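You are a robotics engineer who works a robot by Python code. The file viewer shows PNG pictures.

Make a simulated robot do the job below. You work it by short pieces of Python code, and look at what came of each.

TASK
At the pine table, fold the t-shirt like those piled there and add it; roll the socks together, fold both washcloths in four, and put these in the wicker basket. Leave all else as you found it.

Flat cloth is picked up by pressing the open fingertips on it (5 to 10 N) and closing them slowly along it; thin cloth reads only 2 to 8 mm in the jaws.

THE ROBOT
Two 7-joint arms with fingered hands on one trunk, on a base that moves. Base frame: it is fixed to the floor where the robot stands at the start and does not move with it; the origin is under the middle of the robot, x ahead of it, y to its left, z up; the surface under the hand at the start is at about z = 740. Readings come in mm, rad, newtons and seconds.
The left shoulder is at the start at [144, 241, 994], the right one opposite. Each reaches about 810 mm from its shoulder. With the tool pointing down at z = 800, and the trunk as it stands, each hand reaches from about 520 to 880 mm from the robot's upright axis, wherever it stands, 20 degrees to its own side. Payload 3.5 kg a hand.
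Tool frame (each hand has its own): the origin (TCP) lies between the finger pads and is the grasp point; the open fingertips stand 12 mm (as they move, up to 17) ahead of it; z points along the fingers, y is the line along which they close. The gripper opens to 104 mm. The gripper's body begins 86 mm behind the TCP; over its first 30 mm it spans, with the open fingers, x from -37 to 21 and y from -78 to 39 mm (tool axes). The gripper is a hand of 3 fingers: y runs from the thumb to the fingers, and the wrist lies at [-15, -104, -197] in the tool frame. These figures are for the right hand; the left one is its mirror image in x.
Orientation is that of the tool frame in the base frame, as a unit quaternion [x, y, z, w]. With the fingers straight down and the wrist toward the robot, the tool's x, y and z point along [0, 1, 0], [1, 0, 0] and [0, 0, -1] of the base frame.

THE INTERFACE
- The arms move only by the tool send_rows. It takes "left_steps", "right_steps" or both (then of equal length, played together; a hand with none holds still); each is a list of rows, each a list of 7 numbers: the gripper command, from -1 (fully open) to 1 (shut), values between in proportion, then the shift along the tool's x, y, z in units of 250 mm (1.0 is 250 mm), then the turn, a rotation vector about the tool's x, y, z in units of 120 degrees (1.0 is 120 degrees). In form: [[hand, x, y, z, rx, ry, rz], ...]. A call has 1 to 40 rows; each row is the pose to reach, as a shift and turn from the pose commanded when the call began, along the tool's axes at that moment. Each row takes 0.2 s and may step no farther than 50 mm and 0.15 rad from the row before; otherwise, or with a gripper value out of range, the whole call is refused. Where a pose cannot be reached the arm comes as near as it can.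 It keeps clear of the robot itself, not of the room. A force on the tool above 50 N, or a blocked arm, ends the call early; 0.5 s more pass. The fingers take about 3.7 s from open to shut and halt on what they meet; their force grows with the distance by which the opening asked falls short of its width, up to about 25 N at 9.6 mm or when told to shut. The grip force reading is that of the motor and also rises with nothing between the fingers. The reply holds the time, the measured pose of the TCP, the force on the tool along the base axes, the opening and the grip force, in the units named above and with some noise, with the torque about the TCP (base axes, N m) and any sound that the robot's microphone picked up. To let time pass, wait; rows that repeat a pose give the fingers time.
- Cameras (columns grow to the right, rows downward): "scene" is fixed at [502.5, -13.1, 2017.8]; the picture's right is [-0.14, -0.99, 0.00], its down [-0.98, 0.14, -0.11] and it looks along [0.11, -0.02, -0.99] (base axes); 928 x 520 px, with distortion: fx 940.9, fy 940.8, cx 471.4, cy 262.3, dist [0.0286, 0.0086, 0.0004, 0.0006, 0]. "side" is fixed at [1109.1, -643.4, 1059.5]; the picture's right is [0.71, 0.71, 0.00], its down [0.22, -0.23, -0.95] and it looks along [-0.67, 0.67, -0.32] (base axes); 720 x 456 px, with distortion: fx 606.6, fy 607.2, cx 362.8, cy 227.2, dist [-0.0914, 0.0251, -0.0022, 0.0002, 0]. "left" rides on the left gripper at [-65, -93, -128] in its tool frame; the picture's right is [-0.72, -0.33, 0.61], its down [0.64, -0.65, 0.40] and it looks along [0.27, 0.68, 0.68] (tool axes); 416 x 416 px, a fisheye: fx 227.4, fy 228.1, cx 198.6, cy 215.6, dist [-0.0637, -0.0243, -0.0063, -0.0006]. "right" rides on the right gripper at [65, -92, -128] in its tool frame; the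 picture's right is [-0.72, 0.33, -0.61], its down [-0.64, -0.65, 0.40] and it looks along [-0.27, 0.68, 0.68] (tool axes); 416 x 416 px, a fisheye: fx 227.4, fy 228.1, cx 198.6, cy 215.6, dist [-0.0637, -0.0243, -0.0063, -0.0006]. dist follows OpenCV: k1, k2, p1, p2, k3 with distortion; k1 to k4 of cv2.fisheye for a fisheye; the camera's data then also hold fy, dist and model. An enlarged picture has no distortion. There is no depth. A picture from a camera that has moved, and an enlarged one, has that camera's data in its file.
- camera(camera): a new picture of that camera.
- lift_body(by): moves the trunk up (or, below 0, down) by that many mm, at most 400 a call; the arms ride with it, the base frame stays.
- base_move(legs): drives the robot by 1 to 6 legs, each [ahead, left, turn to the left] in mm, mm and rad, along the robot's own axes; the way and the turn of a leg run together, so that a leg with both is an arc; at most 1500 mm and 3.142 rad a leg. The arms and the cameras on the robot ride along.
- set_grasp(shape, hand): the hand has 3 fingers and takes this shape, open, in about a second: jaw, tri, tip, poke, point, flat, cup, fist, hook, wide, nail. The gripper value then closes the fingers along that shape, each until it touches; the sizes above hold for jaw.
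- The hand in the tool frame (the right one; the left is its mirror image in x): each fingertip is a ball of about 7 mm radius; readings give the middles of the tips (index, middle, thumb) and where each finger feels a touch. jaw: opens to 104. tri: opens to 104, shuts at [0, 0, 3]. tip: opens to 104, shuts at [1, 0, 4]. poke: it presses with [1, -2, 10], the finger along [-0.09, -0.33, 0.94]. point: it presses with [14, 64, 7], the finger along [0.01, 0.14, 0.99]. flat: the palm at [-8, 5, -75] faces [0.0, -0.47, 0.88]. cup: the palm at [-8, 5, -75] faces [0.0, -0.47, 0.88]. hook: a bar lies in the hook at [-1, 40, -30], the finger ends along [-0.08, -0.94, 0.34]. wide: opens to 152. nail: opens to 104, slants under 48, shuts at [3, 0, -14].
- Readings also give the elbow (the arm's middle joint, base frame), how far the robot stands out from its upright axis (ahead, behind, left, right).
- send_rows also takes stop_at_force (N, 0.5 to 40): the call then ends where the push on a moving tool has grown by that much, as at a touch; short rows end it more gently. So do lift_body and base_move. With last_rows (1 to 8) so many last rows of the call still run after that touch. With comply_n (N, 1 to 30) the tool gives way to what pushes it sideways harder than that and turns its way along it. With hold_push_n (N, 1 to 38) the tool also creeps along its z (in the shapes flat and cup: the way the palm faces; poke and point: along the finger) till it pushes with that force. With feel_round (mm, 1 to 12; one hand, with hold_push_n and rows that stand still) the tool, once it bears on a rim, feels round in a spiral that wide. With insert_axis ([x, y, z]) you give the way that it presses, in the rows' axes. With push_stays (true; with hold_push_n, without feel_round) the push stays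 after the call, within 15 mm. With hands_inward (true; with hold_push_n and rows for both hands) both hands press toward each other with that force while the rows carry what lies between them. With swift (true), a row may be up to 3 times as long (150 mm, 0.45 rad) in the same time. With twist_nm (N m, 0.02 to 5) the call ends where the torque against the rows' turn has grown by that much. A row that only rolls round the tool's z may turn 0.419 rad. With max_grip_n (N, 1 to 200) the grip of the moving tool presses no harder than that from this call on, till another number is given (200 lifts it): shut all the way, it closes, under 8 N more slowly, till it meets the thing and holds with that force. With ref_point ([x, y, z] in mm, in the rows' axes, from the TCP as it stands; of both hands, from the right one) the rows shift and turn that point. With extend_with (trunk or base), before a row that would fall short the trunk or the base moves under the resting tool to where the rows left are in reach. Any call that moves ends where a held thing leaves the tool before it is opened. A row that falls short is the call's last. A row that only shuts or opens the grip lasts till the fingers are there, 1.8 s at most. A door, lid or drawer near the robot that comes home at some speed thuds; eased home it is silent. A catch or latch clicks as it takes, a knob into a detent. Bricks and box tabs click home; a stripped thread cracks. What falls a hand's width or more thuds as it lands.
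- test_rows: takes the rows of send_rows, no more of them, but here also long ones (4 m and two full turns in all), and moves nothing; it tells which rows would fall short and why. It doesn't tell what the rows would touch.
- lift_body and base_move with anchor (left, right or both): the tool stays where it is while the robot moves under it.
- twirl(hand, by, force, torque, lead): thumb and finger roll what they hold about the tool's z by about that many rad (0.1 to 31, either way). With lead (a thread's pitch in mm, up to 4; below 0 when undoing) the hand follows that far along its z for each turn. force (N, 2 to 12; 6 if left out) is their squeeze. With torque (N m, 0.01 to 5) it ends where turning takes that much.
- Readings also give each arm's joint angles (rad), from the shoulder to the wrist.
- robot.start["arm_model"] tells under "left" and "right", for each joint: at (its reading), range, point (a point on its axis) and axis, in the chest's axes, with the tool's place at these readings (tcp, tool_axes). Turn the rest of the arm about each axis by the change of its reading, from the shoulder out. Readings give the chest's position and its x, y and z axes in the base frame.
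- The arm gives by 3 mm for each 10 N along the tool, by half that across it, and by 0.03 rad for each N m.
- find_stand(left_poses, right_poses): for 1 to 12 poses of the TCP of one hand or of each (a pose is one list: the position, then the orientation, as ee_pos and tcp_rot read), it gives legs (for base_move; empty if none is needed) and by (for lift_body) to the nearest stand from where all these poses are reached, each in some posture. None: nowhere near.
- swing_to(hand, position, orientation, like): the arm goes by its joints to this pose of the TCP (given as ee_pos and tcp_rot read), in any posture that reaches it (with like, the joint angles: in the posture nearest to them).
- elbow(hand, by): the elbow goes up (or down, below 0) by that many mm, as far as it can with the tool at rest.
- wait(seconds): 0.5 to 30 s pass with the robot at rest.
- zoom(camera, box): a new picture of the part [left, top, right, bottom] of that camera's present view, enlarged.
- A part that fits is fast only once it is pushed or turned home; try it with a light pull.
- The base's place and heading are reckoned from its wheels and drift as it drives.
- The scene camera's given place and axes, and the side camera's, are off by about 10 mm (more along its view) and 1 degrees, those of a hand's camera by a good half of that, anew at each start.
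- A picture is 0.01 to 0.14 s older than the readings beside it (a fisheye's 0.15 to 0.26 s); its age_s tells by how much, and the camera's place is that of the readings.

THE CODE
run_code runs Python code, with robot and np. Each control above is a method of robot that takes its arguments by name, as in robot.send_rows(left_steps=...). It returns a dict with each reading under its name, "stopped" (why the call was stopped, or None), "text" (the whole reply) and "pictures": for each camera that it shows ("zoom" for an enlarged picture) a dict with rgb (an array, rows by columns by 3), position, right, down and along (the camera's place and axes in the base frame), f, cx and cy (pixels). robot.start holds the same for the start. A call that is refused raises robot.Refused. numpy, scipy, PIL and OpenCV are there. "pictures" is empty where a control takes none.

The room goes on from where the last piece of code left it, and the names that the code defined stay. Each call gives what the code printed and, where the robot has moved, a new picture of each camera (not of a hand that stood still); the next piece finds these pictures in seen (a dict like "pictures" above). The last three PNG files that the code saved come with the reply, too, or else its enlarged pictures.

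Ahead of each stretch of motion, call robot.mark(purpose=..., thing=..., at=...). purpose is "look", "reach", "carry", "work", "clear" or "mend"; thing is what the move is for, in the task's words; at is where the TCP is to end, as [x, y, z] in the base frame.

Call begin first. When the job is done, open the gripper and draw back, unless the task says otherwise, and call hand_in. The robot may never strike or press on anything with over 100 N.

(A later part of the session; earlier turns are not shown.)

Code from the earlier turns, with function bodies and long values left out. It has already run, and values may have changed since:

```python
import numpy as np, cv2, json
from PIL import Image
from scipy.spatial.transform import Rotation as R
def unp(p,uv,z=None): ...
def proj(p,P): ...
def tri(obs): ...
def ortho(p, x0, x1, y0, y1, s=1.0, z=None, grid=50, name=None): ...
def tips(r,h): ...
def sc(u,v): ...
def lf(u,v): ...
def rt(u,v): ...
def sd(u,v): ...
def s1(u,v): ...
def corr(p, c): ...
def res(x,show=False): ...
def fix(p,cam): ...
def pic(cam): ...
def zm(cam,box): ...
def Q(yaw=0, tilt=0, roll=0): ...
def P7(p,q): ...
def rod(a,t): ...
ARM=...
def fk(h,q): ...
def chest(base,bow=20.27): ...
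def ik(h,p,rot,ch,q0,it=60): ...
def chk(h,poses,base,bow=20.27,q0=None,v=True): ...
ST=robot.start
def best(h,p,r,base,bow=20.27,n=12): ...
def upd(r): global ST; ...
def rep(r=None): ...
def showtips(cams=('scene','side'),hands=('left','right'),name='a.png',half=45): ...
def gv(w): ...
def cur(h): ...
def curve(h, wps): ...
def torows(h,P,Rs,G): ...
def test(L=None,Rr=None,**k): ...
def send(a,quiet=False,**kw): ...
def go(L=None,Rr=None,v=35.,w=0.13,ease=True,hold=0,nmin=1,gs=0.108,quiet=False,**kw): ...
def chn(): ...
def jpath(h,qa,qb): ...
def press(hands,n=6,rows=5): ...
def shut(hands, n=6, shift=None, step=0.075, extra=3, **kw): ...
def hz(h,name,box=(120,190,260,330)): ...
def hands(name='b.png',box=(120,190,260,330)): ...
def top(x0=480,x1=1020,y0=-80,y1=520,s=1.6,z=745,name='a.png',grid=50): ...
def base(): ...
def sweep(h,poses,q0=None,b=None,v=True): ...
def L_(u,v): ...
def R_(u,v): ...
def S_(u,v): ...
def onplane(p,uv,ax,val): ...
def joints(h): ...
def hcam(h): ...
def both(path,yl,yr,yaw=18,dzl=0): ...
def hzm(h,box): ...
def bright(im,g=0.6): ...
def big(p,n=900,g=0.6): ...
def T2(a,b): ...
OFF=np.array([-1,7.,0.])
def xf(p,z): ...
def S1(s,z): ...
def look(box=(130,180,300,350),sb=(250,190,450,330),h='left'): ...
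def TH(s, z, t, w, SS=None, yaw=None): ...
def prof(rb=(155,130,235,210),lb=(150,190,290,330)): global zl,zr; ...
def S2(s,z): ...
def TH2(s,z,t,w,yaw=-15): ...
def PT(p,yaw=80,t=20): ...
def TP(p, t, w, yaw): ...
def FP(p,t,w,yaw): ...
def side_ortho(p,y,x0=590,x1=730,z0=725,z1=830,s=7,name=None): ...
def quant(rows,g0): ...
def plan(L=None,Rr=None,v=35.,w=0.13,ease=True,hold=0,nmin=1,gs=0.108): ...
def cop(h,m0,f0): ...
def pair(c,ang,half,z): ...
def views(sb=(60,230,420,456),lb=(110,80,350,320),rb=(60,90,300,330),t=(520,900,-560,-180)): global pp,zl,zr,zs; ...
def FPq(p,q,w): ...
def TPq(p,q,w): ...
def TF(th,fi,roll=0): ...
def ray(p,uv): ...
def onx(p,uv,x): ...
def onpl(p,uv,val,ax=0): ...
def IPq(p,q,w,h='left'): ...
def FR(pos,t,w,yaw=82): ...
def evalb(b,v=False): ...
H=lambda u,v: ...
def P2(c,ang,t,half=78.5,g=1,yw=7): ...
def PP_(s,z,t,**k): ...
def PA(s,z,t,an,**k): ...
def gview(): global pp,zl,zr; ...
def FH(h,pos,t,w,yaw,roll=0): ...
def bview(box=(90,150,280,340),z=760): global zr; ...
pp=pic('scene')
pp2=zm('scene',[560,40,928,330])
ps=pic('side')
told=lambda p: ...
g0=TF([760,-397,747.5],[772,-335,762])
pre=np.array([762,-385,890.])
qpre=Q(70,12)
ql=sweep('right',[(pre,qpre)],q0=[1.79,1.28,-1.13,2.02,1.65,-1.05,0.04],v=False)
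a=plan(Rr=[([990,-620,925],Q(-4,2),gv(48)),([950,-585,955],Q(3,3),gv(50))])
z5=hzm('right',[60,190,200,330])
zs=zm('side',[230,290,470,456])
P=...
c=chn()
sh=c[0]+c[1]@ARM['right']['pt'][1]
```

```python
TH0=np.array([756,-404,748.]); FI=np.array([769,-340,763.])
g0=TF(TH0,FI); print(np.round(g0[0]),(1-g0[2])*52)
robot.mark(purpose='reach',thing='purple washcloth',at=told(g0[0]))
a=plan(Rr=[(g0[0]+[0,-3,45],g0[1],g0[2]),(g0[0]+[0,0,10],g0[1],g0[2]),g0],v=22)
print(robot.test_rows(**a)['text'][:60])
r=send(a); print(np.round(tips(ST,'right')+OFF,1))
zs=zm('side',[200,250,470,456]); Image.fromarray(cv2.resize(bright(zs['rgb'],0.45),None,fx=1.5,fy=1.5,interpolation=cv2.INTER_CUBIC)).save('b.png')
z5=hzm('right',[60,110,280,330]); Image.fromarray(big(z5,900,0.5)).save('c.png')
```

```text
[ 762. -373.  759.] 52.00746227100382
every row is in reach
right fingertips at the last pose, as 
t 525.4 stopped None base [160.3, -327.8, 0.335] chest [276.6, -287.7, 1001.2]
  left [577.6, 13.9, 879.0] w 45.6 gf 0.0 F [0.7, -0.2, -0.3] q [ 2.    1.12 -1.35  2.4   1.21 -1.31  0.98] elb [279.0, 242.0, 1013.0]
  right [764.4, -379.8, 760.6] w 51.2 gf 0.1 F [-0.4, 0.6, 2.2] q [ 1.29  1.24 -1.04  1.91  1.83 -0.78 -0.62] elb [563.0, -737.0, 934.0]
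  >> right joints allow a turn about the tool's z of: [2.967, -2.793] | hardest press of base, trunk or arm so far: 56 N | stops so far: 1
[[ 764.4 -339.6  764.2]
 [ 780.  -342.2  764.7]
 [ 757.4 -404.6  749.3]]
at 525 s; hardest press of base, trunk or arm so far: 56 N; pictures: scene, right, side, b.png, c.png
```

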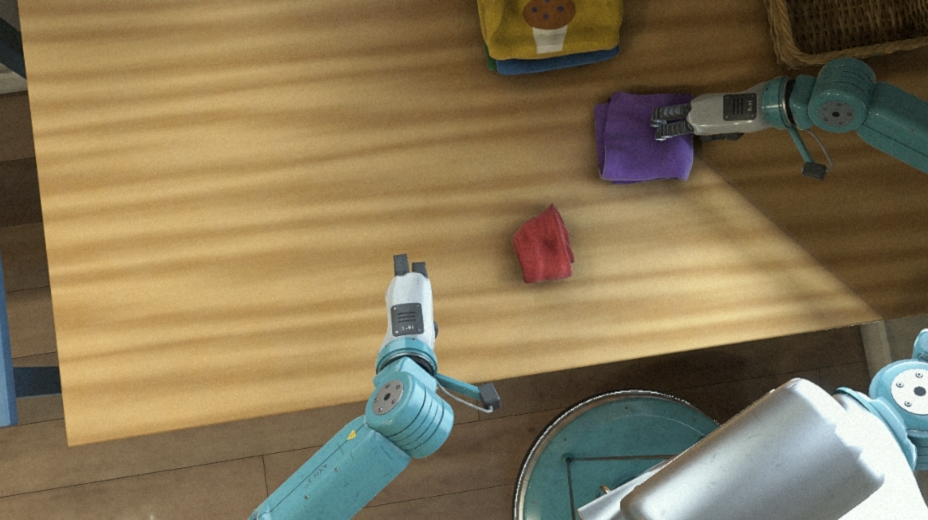

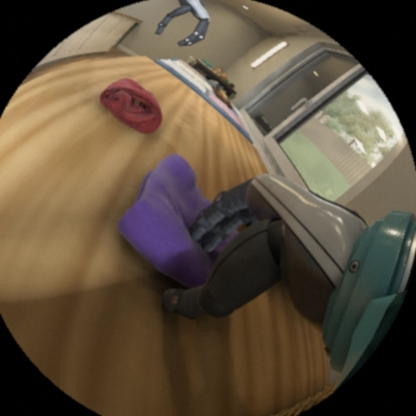

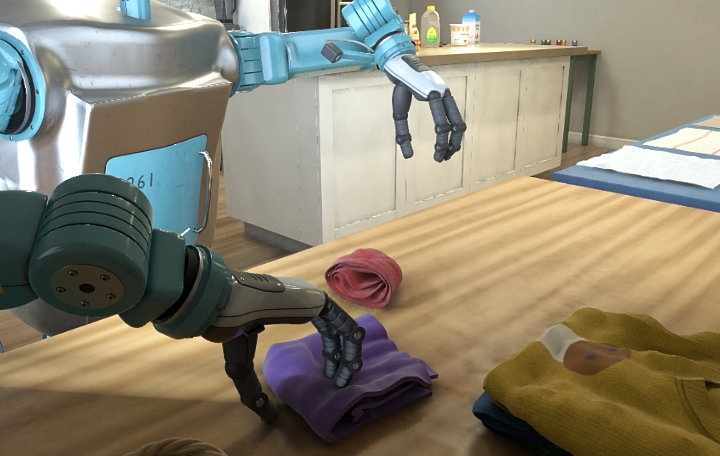

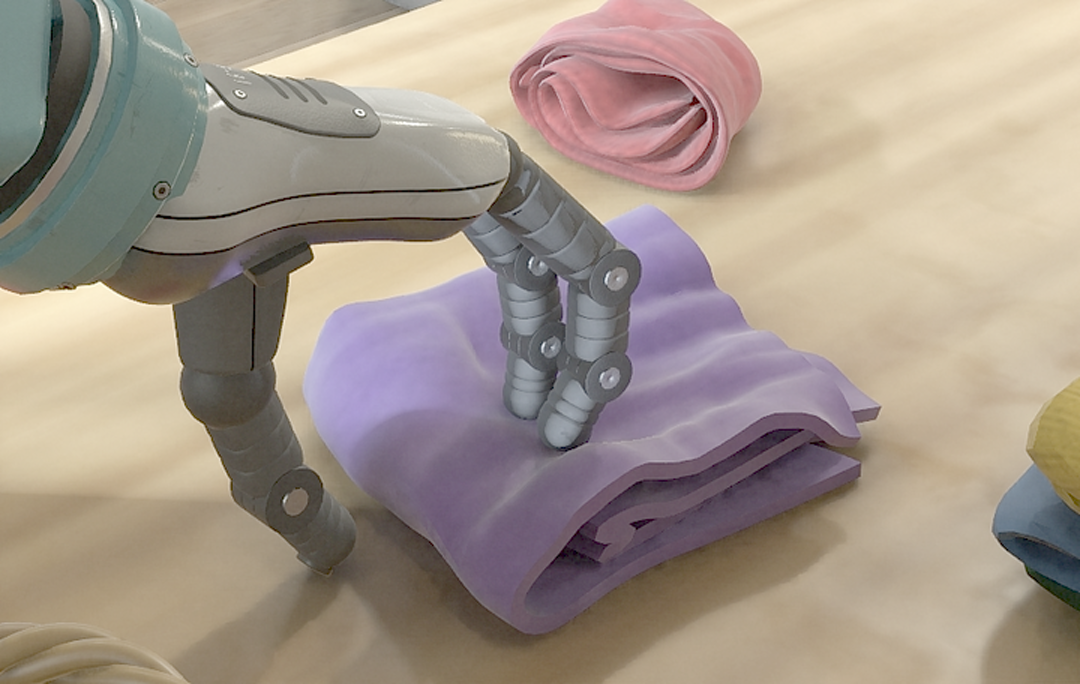

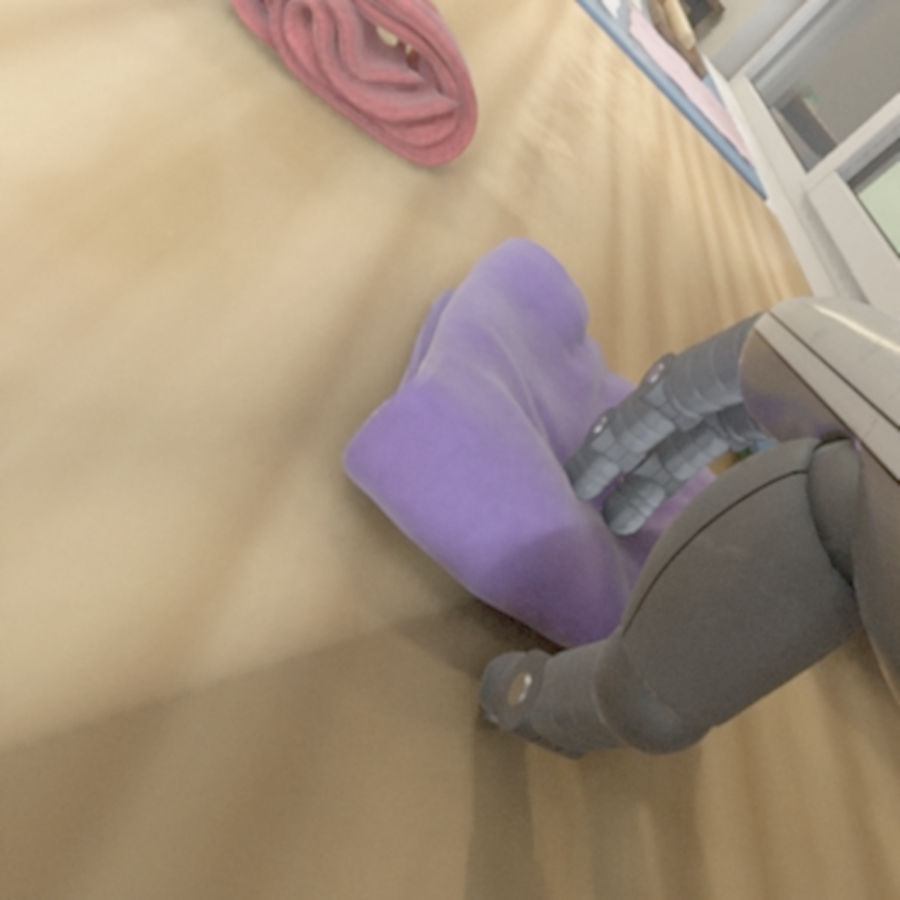

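```python
print([ (k,v) for k,v in ST.items() if 'touch' in k or 'feel' in k])
FI=np.array([770,-340.5,762.5])
ths=[np.array([756.5,-404,748.])*(1-u)+np.array([764.5,-367,747.8])*u for u in (0.3,0.55,0.8,1.0)]
W=[TF(t,FI) for t in ths]
for w_ in W: print(np.round(w_[0],1),np.round((1-w_[2])*52,1),np.round(np.degrees(np.arcsin(w_[1].apply([0,1,0])[2])),1))
robot.mark(purpose='reach',thing='purple washcloth',at=told(W[-1][0]))
a=plan(Rr=W,gs=0.075,w=0.06)
print(len(a['right_steps']),robot.test_rows(**a)['text'][:40])
r=send(a,max_grip_n=16); print(np.round(tips(ST,'right')+OFF,1)); print([l for l in r['text'].split('\n') if 'touch' in l or 'feel' in l])
zs=zm('side',[200,250,470,456]); Image.fromarray(cv2.resize(bright(zs['rgb'],0.45),None,fx=1.5,fy=1.5,interpolation=cv2.INTER_CUBIC)).save('b.png')
z5=hzm('right',[60,110,280,330]); Image.fromarray(big(z5,900,0.5)).save('c.png')
```

```text
[('left_touch', [None, None, [-4.3, -27.9, 12.1]]), ('right_touch', [None, None, [4.0, -38.7, 11.1]])]
[ 764.3 -367.6  758.4] 40.5 15.9
[ 765.2 -363.1  758.3] 31.5 19.1
[ 766.2 -358.8  758.2] 22.6 23.9
[ 766.9 -355.4  758.1] 15.8 29.8
11 every row is in reach
right fingertips a
t 528.1 stopped None base [160.3, -327.8, 0.335] chest [276.2, -288.0, 1002.2]
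  left [577.7, 13.8, 879.0] w 45.6 gf 0.1 F [0.8, -0.2, 0.1] q [ 2.    1.12 -1.36  2.4   1.2  -1.3   0.98] elb [279.0, 242.0, 1013.0]
  right [767.8, -362.7, 757.3] w 16.8 gf 9.0 F [-1.1, 0.1, 0.0] q [ 1.06  1.25 -0.93  1.86  2.24 -0.56 -1.09] elb [547.0, -744.0, 917.0]
  >> right joints allow a turn about the tool's z of: [0.175, -2.793] | hardest press of base, trunk or arm so far: 56 N | stops so far: 1
[[ 763.2 -341.2  761.8]
 [ 779.5 -343.8  762. ]
 [ 765.5 -363.3  751.8]]
[]
at 528 s; hardest press of base, trunk or arm so far: 56 N; pictures: scene, right, side, b.png, c.png
```

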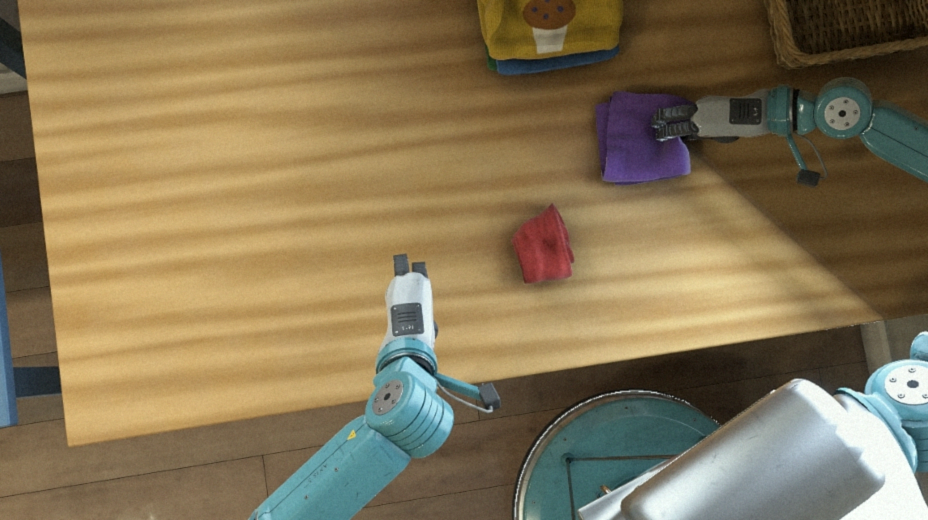

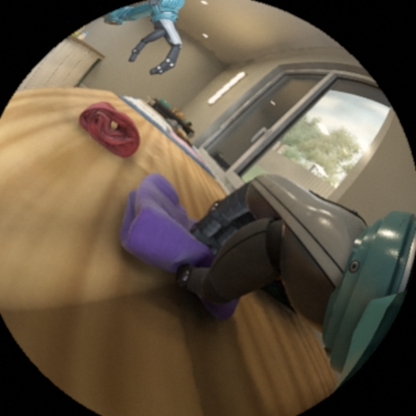

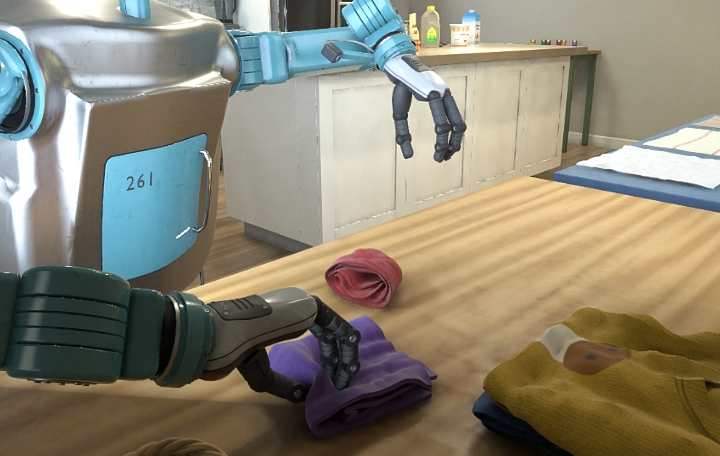

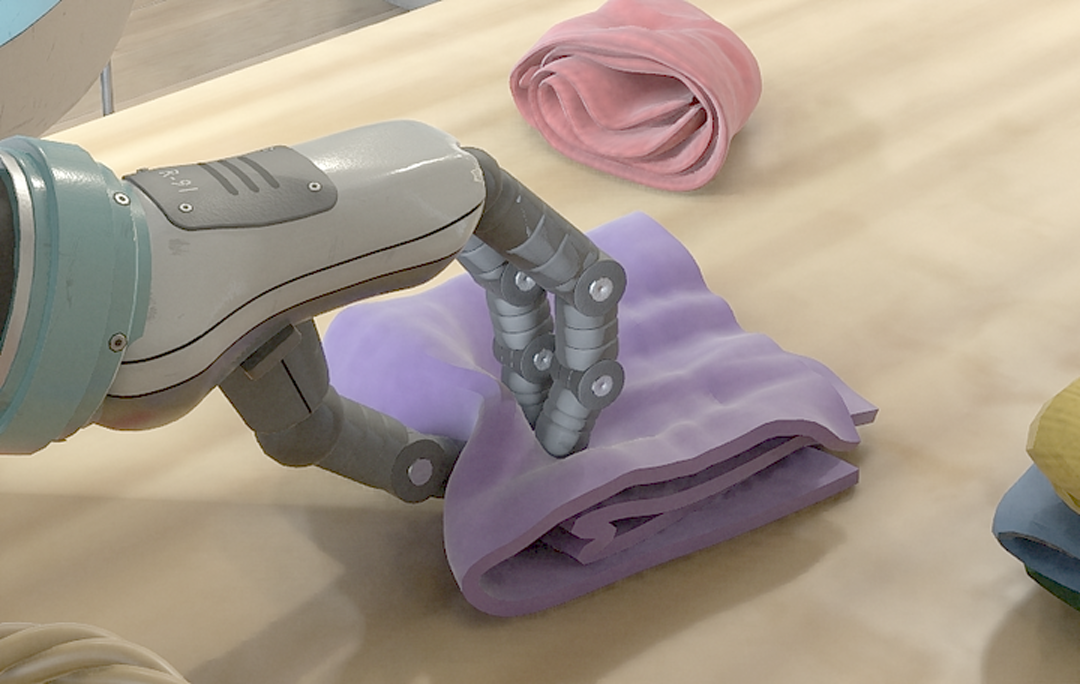

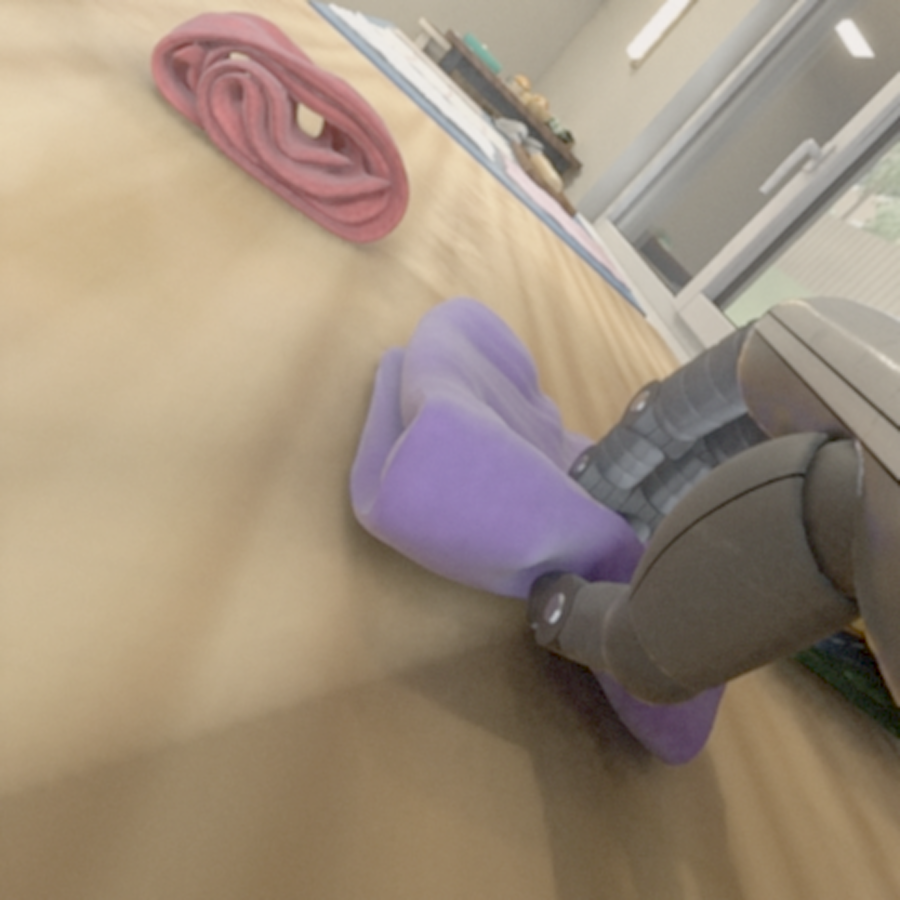

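```python
robot.mark(purpose='carry',thing='purple washcloth',at=told([775,-330,905]))
r=send({'right_steps':[[1,0,0,0,0,0,0]]*2},max_grip_n=16)
print(np.round(tips(ST,'right')+OFF,1))
a=plan(Rr=[([769,-350,785],Q(78,28),1),([773,-332,830],Q(76,24),1),([775,-322,875],Q(73,20),1),([775,-330,905],Q(68,17),1)],v=18)
print(len(a['right_steps']),robot.test_rows(**a)['text'][:40])
if ST['right_grip_width']>7: r=send(a)
zs=zm('side',[170,170,520,456]); Image.fromarray(cv2.resize(bright(zs['rgb'],0.45),None,fx=1.5,fy=1.5,interpolation=cv2.INTER_CUBIC)).save('b.png')
z5=hzm('right',[60,110,280,330]); Image.fromarray(big(z5,900,0.5)).save('c.png')
```

```text
t 529.0 stopped None base [160.3, -327.8, 0.335] chest [276.1, -287.9, 1002.2]
  left [577.6, 13.9, 878.9] w 45.6 gf 0.2 F [0.8, -0.3, 0.2] q [ 2.    1.12 -1.36  2.4   1.2  -1.3   0.98] elb [279.0, 242.0, 1013.0]
  right [767.5, -362.5, 757.4] w 14.7 gf 15.7 F [-1.3, 0.8, 0.4] q [ 1.06  1.25 -0.93  1.86  2.24 -0.56 -1.09] elb [547.0, -744.0, 917.0]
  >> right joints allow a turn about the tool's z of: [0.175, -2.793] | hardest press of base, trunk or arm so far: 56 N | stops so far: 1
[[ 763.5 -342.5  761.2]
 [ 780.2 -344.   760.9]
 [ 765.2 -363.1  751.9]]
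11 every row is in reach
right fingertips a
t 531.6 stopped None base [160.3, -327.8, 0.335] chest [277.0, -287.6, 1000.5]
  left [577.8, 13.9, 878.8] w 45.6 gf 0.1 F [0.5, -0.5, -0.3] q [ 2.    1.12 -1.35  2.4   1.21 -1.31  0.98] elb [279.0, 242.0, 1012.0]
  right [776.0, -337.3, 904.5] w 10.1 gf 16.5 F [-0.6, 0.9, -2.4] q [ 1.68  1.16 -1.04  1.99  1.66 -0.95 -0.05] elb [593.0, -716.0, 974.0]
  >> right joints allow a turn about the tool's z of: [2.793, -2.967] | hardest press of base, trunk or arm so far: 56 N | stops so far: 1
at 533 s; hardest press of base, trunk or arm so far: 56 N; pictures: scene, right, side, b.png, c.png
```

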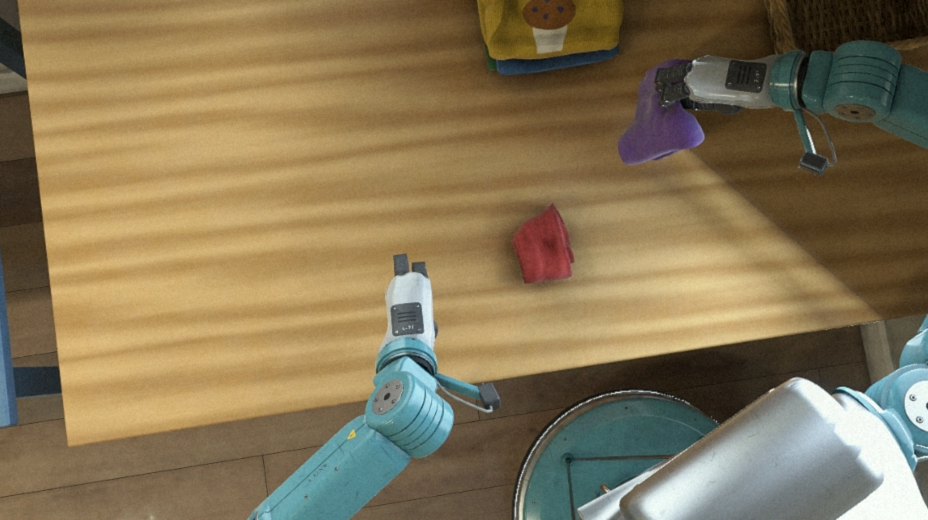

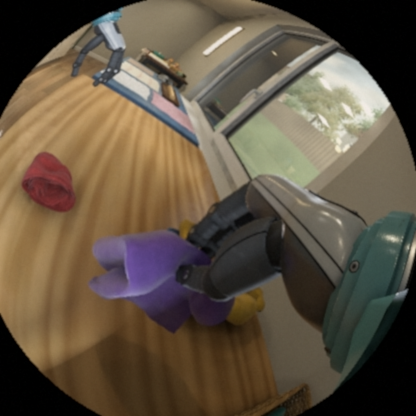

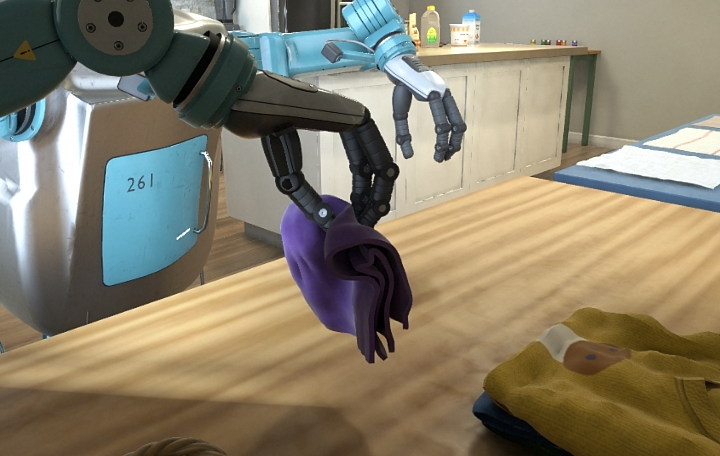

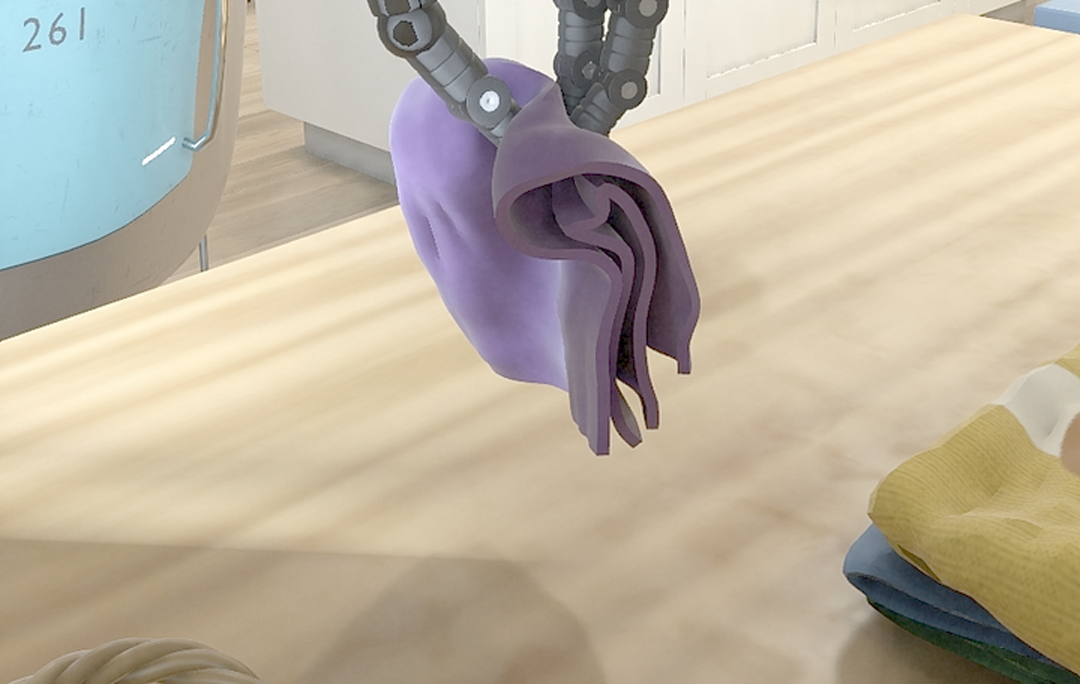

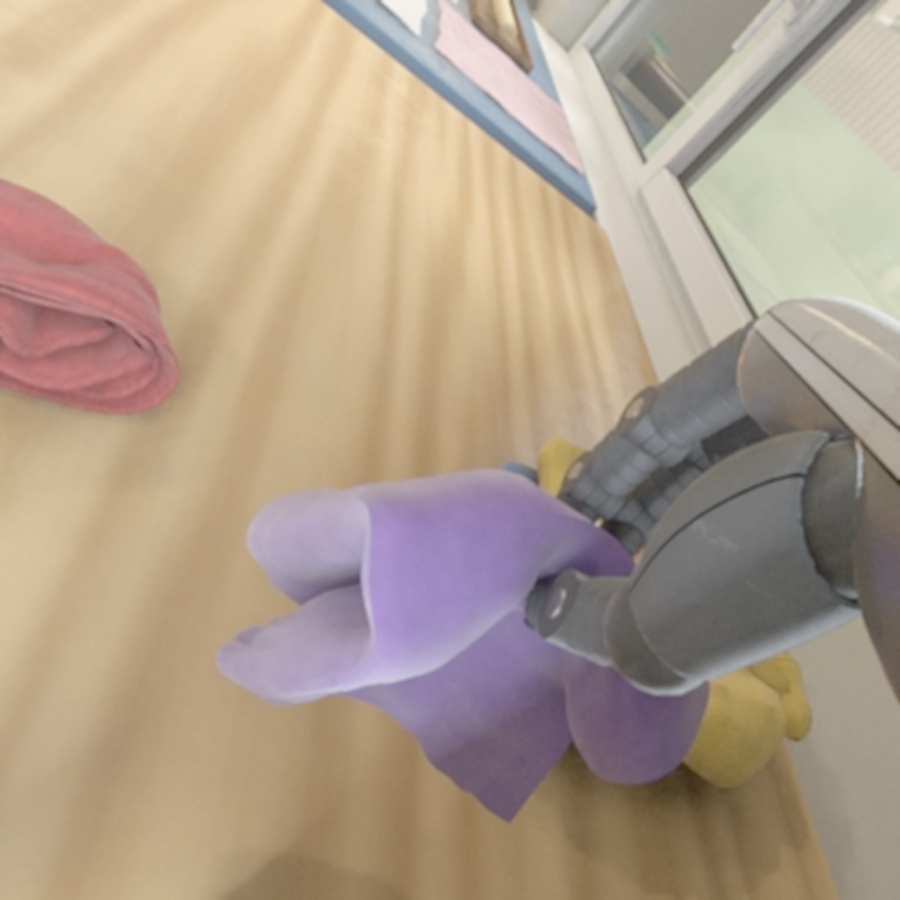

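```python
print(zs['rgb'].shape,z5['rgb'].shape)
pp=zm('scene',[590,30,750,190]); print(pp['rgb'].shape); Image.fromarray(big(pp,900,0.5)).save('a.png')
```

```text
(456, 720, 3) (416, 416, 3)
(518, 928, 3)
at 533 s; hardest press of base, trunk or arm so far: 56 N; pictures: a.png
```

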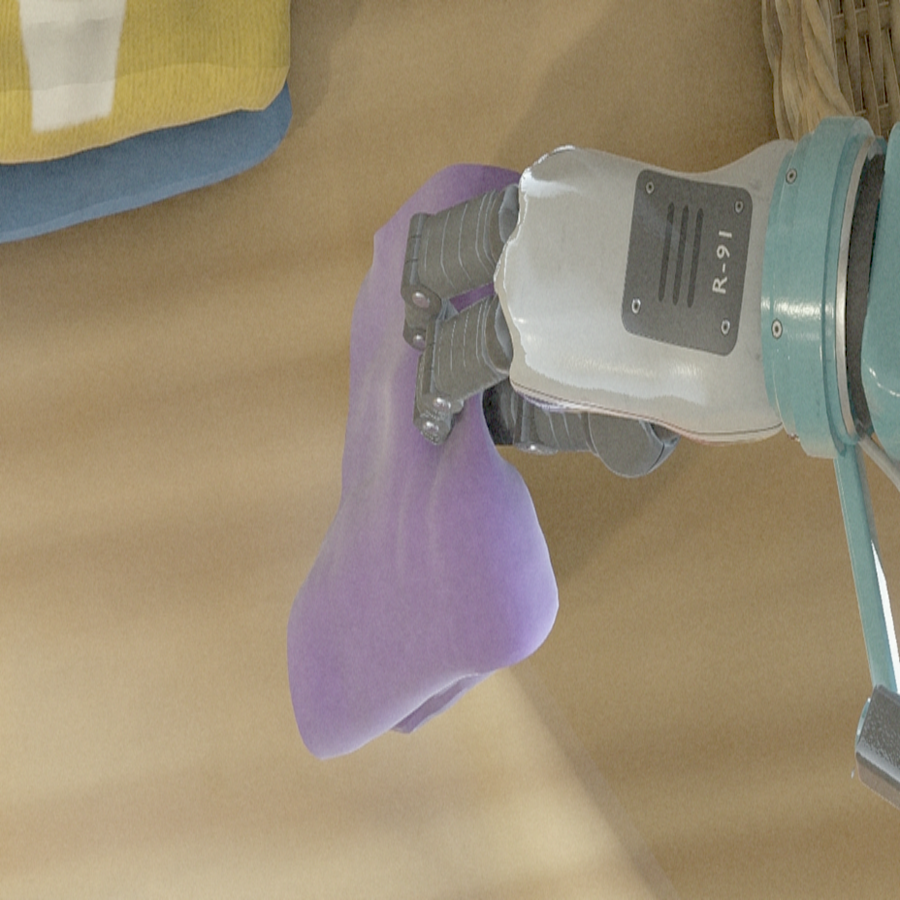

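```python
p,q=cur('right'); Qy=R.from_euler('z',68,degrees=True)
def loc(X): return np.round(Qy.inv().apply(np.array(X)-p))
S=lambda u,v:(zs,[u/1.5,v/1.5]); H=lambda u,v:(z5,[u*416/900,v*416/900]); C=lambda u,v:(pp,[u*928/900,v*518/900])
for n,o in [('far low corner',[S(600,455),H(510,821)]),('near top-flap end',[H(252,530),C(312,755)]),('near bottom-flap end',[H(218,657),C(408,733)]),('spine near',[H(372,650),C(500,668)]),('thumb joint',[S(489,101),H(556,604)]),('far top-flap',[S(686,373),C(375,235)])]:
    X,e=tri(o); print(n,np.round(X),e,'fwd,left,up',loc(X))
```

```text
far low corner [ 830. -358.  807.] [2.0, 2.0] fwd,left,up [ -5. -61. -97.]
near top-flap end [ 723. -275.  806.] [0.4, 0.4] fwd,left,up [ 32.  69. -98.]
near bottom-flap end [ 725. -318.  799.] [0.3, 0.3] fwd,left,up [  -7.   51. -106.]
spine near [ 730. -343.  868.] [8.7, 8.7] fwd,left,up [-29.  37. -36.]
thumb joint [ 765. -344.  910.] [2.3, 2.3] fwd,left,up [-17.   4.   5.]
far top-flap [ 836. -317.  825.] [2.5, 2.5] fwd,left,up [ 35. -51. -80.]
at 533 s; hardest press of base, trunk or arm so far: 56 N; pictures: none, as the robot has not moved
```

```python
W=[([792,-375,950],Q(56,16),1),([860,-490,972],Q(28,14),1),([950,-595,970],Q(6,14),1),([998,-626,945],Q(0,15),1),([1006,-627,905],Q(0,16),1)]
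a=plan(Rr=W,v=28,w=0.1)
t=robot.test_rows(**a)['text']; print(len(a['right_steps']),t[:60])
robot.mark(purpose='carry',thing='purple washcloth',at=told([912,-627,793]))
if t.startswith('every row'): send(a)
bview(box=(50,140,290,380),z=760)
zs=pic('side')
```

```text
18 every row is in reach
right fingertips at the last pose, as 
t 537.4 stopped None base [160.3, -327.8, 0.335] chest [276.7, -287.8, 1001.4]
  left [577.8, 13.8, 878.9] w 45.6 gf 0.1 F [0.1, -0.5, -0.6] q [ 2.    1.12 -1.35  2.4   1.21 -1.31  0.98] elb [279.0, 242.0, 1013.0]
  right [1008.2, -633.6, 904.4] w 8.0 gf 15.2 F [0.5, 0.0, -0.1] q [ 1.77  1.16 -1.08  1.23  1.06 -1.01  0.4 ] elb [594.0, -716.0, 986.0]
  >> right joints allow a turn about the tool's z of: [1.571, -0.873] | hardest press of base, trunk or arm so far: 56 N | stops so far: 1
at 539 s; hardest press of base, trunk or arm so far: 56 N; pictures: scene, right, side, c.png, a.png
```

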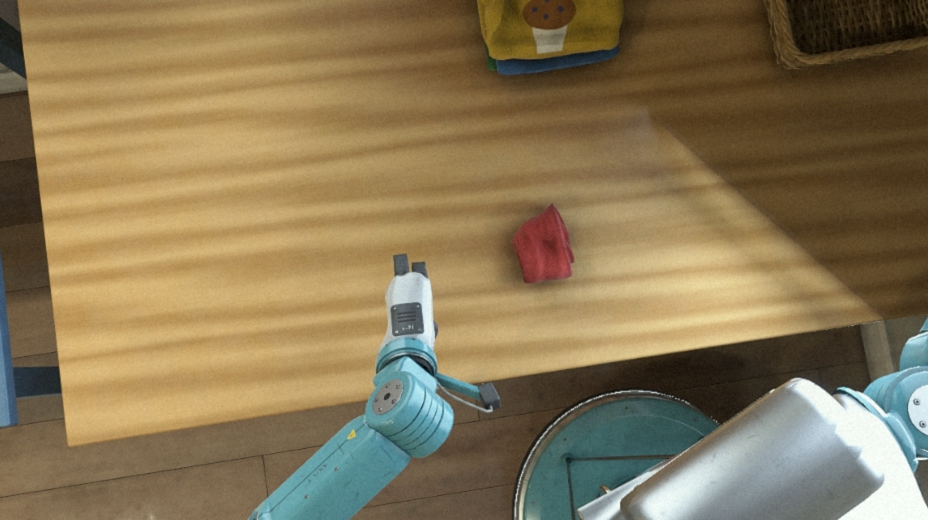

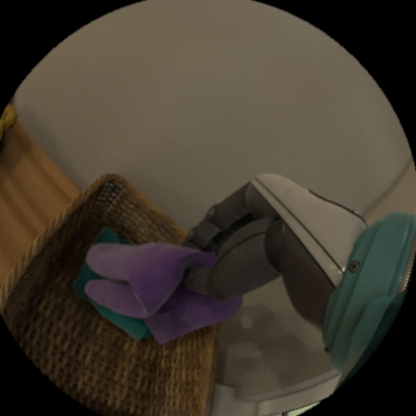

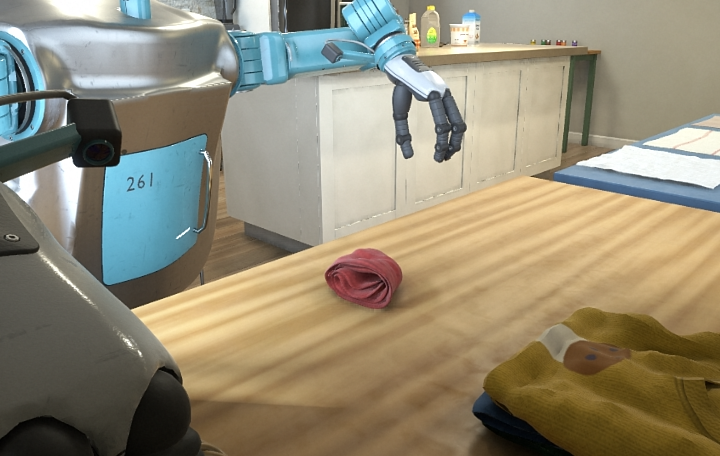

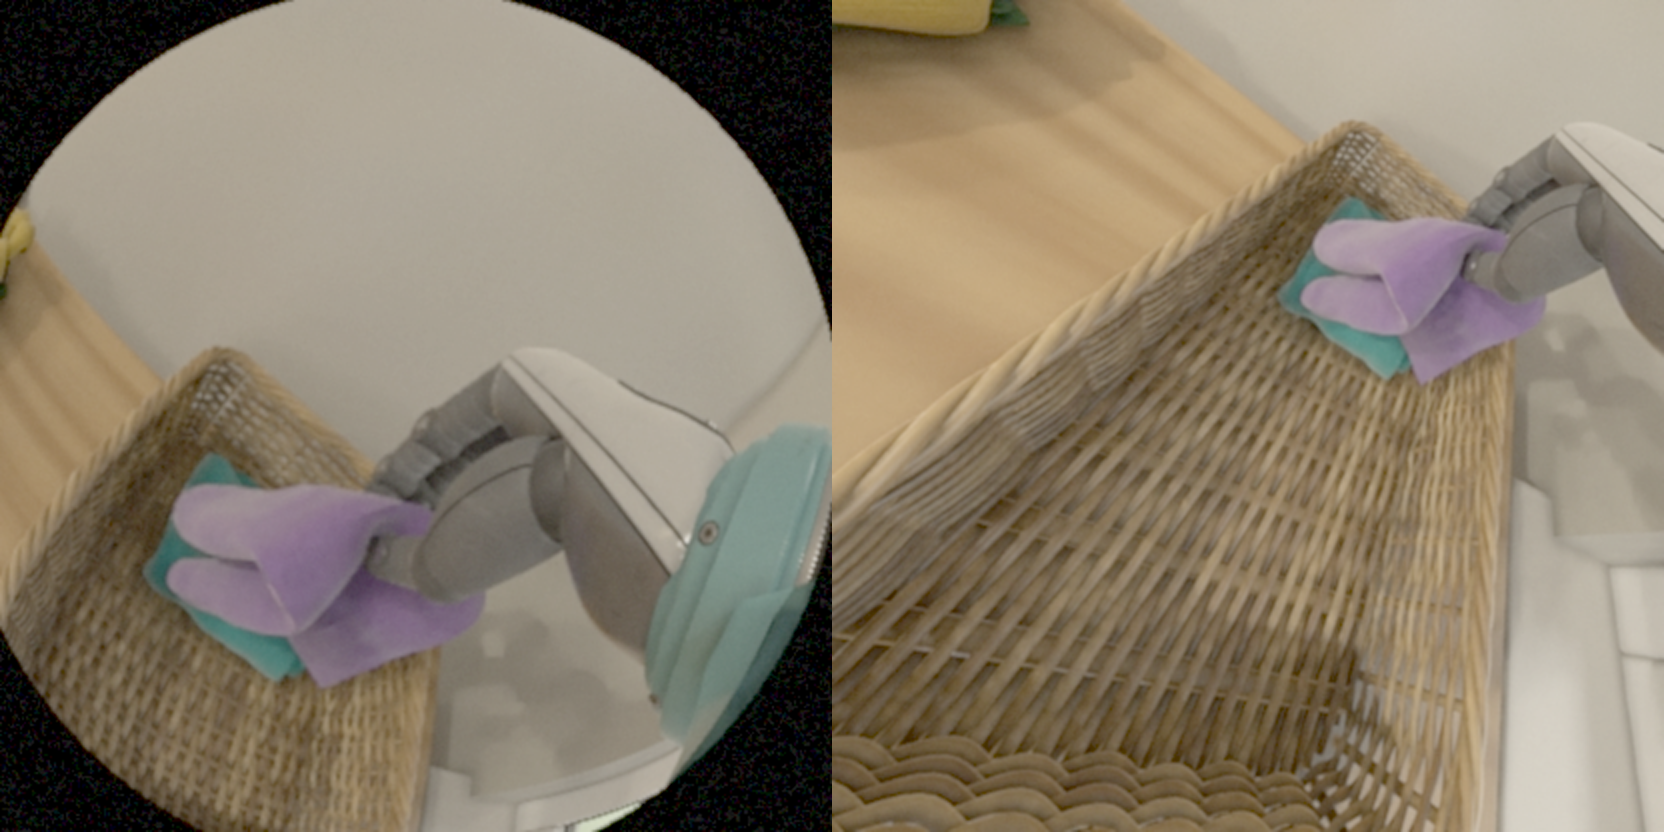

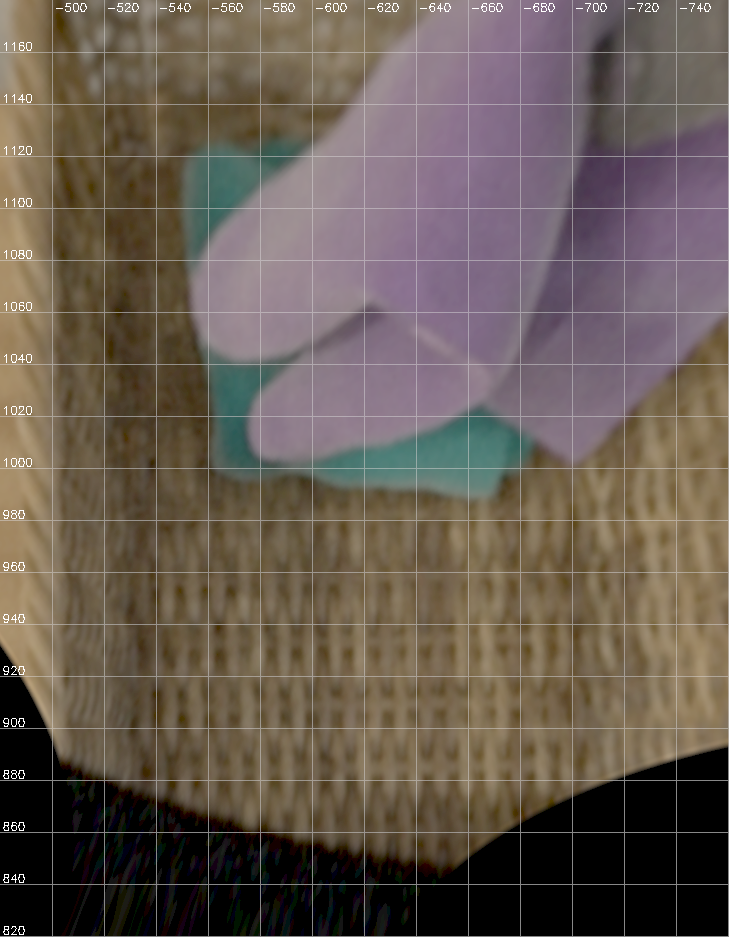

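```python
pp=zm('scene',[750,0,928,100]); ortho(pp,780,900,-680,-470,5,822,10,'a.png'); Image.fromarray(bright(np.array(Image.open('a.png')),0.45)).save('a.png')
W=[([1035,-627,900],Q(0,21),1),([1050,-627,884],Q(0,24),1),([1022,-627,879],Q(0,24),1),([994,-627,870],Q(0,23),1),([968,-627,854],Q(0,20),1),([944,-627,833],Q(0,16),1),([922,-627,812],Q(0,12),1),([906,-627,797],Q(0,8),1)]
sweep('right',[w[:2] for w in W])
for p,q,_ in W: print(np.round(np.linalg.norm(np.array(p)+q.apply([-15,-104,-197])-sh)),end=' ')
```

```text
right [1035 -627  900] [] err 0 margin 1.12 j6 elbow [ 602. -698.  976.] q [ 1.71  1.11 -1.03  1.15  0.99 -0.89  0.39]
  right [1050 -627  884] [] err 0 margin 1.08 j4 elbow [ 605. -693.  964.] q [ 1.64  1.09 -0.99  1.11  0.95 -0.79  0.4 ]
  right [1022 -627  879] [] err 0 margin 1.19 j6 elbow [ 582. -717.  962.] q [ 1.55  1.19 -0.96  1.31  0.9  -0.81  0.52]
  right [ 994 -627  870] [] err 0 margin 1.05 j4 elbow [ 561. -736.  963.] q [ 1.48  1.28 -0.94  1.46  0.89 -0.83  0.62]
  right [ 968 -627  854] [] err 0 margin 0.95 j4 elbow [ 546. -748.  967.] q [ 1.42  1.35 -0.93  1.56  0.91 -0.86  0.67]
  right [ 944 -627  833] [] err 0 margin 0.89 j4 elbow [ 535. -756.  970.] q [ 1.37  1.4  -0.93  1.63  0.94 -0.89  0.7 ]
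  right [ 922 -627  812] [] err 0 margin 0.84 j4 elbow [ 526. -762.  972.] q [ 1.33  1.43 -0.94  1.68  0.98 -0.91  0.72]
  right [ 906 -627  797] [] err 0 margin 0.82 j4 elbow [ 523. -764.  973.] q [ 1.3   1.45 -0.94  1.69  1.03 -0.95  0.7 ]
518.0 523.0 496.0 471.0 454.0 441.0 431.0 428.0
at 539 s; hardest press of base, trunk or arm so far: 56 N; pictures: a.png
```

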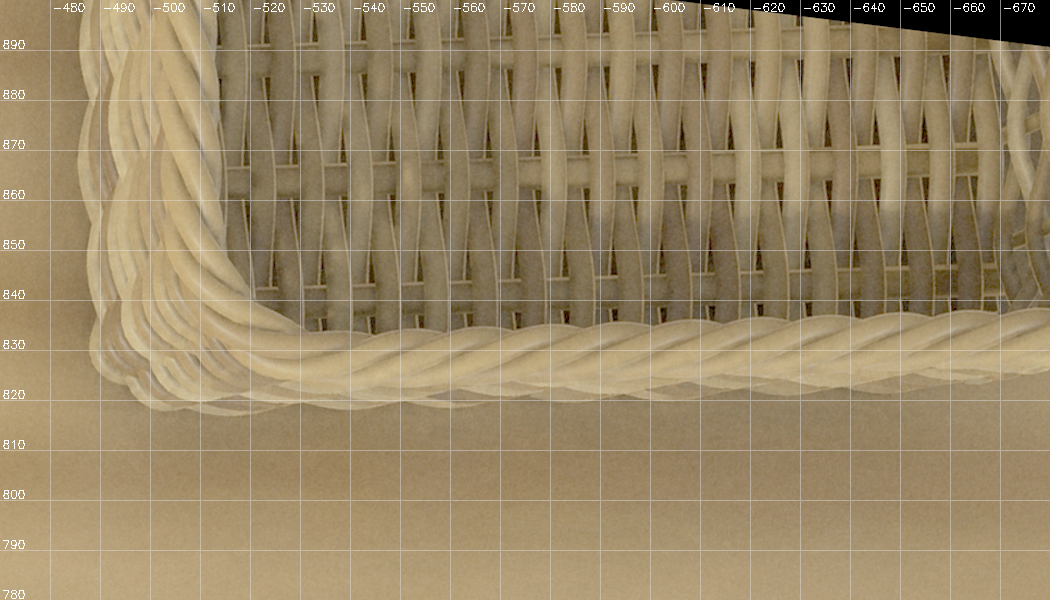

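```python
W=[([1035,-626,899],Q(0,21),1),([1048,-625,885],Q(0,24),1),([1022,-625,879],Q(0,24),1),([994,-625,870],Q(0,23),1),([968,-625,854],Q(0,20),1),([944,-625,833],Q(0,16),1),([921,-625,812],Q(0,12),1),([903,-625,797],Q(0,9),1)]
a=plan(Rr=W,v=14,w=0.06)
t=robot.test_rows(**a)['text']; print(len(a['right_steps']),t[:60])
if t.startswith('every row'): send(a)
zr=hcam('right'); z5=hzm('right',[60,130,270,340]); Image.fromarray(np.hstack([big(zr,832,0.45),big(z5,832,0.45)])).save('c.png')
pp=zm('scene',[750,0,928,100]); Image.fromarray(bright(pp['rgb'],0.45)).save('a.png')
zs=zm('side',[0,330,260,456]); Image.fromarray(bright(zs['rgb'],0.45)).save('b.png')
```

```text
18 every row is in reach
right fingertips at the last pose, as 
t 542.8 stopped None base [160.3, -327.8, 0.335] chest [276.8, -287.8, 1001.4]
  left [577.9, 13.9, 878.8] w 45.6 gf 0.2 F [0.2, -0.5, -0.8] q [ 2.    1.12 -1.35  2.4   1.21 -1.31  0.98] elb [279.0, 242.0, 1013.0]
  right [903.8, -631.1, 796.9] w 4.6 gf 16.1 F [0.2, -0.2, -0.2] q [ 1.44  1.47 -1.11  1.73  1.   -0.92  0.76] elb [521.0, -773.0, 980.0]
  >> right joints allow a turn about the tool's z of: [2.443, -1.745] | hardest press of base, trunk or arm so far: 56 N | stops so far: 1
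at 543 s; hardest press of base, trunk or arm so far: 56 N; pictures: scene, right, side, c.png, a.png, b.png
```

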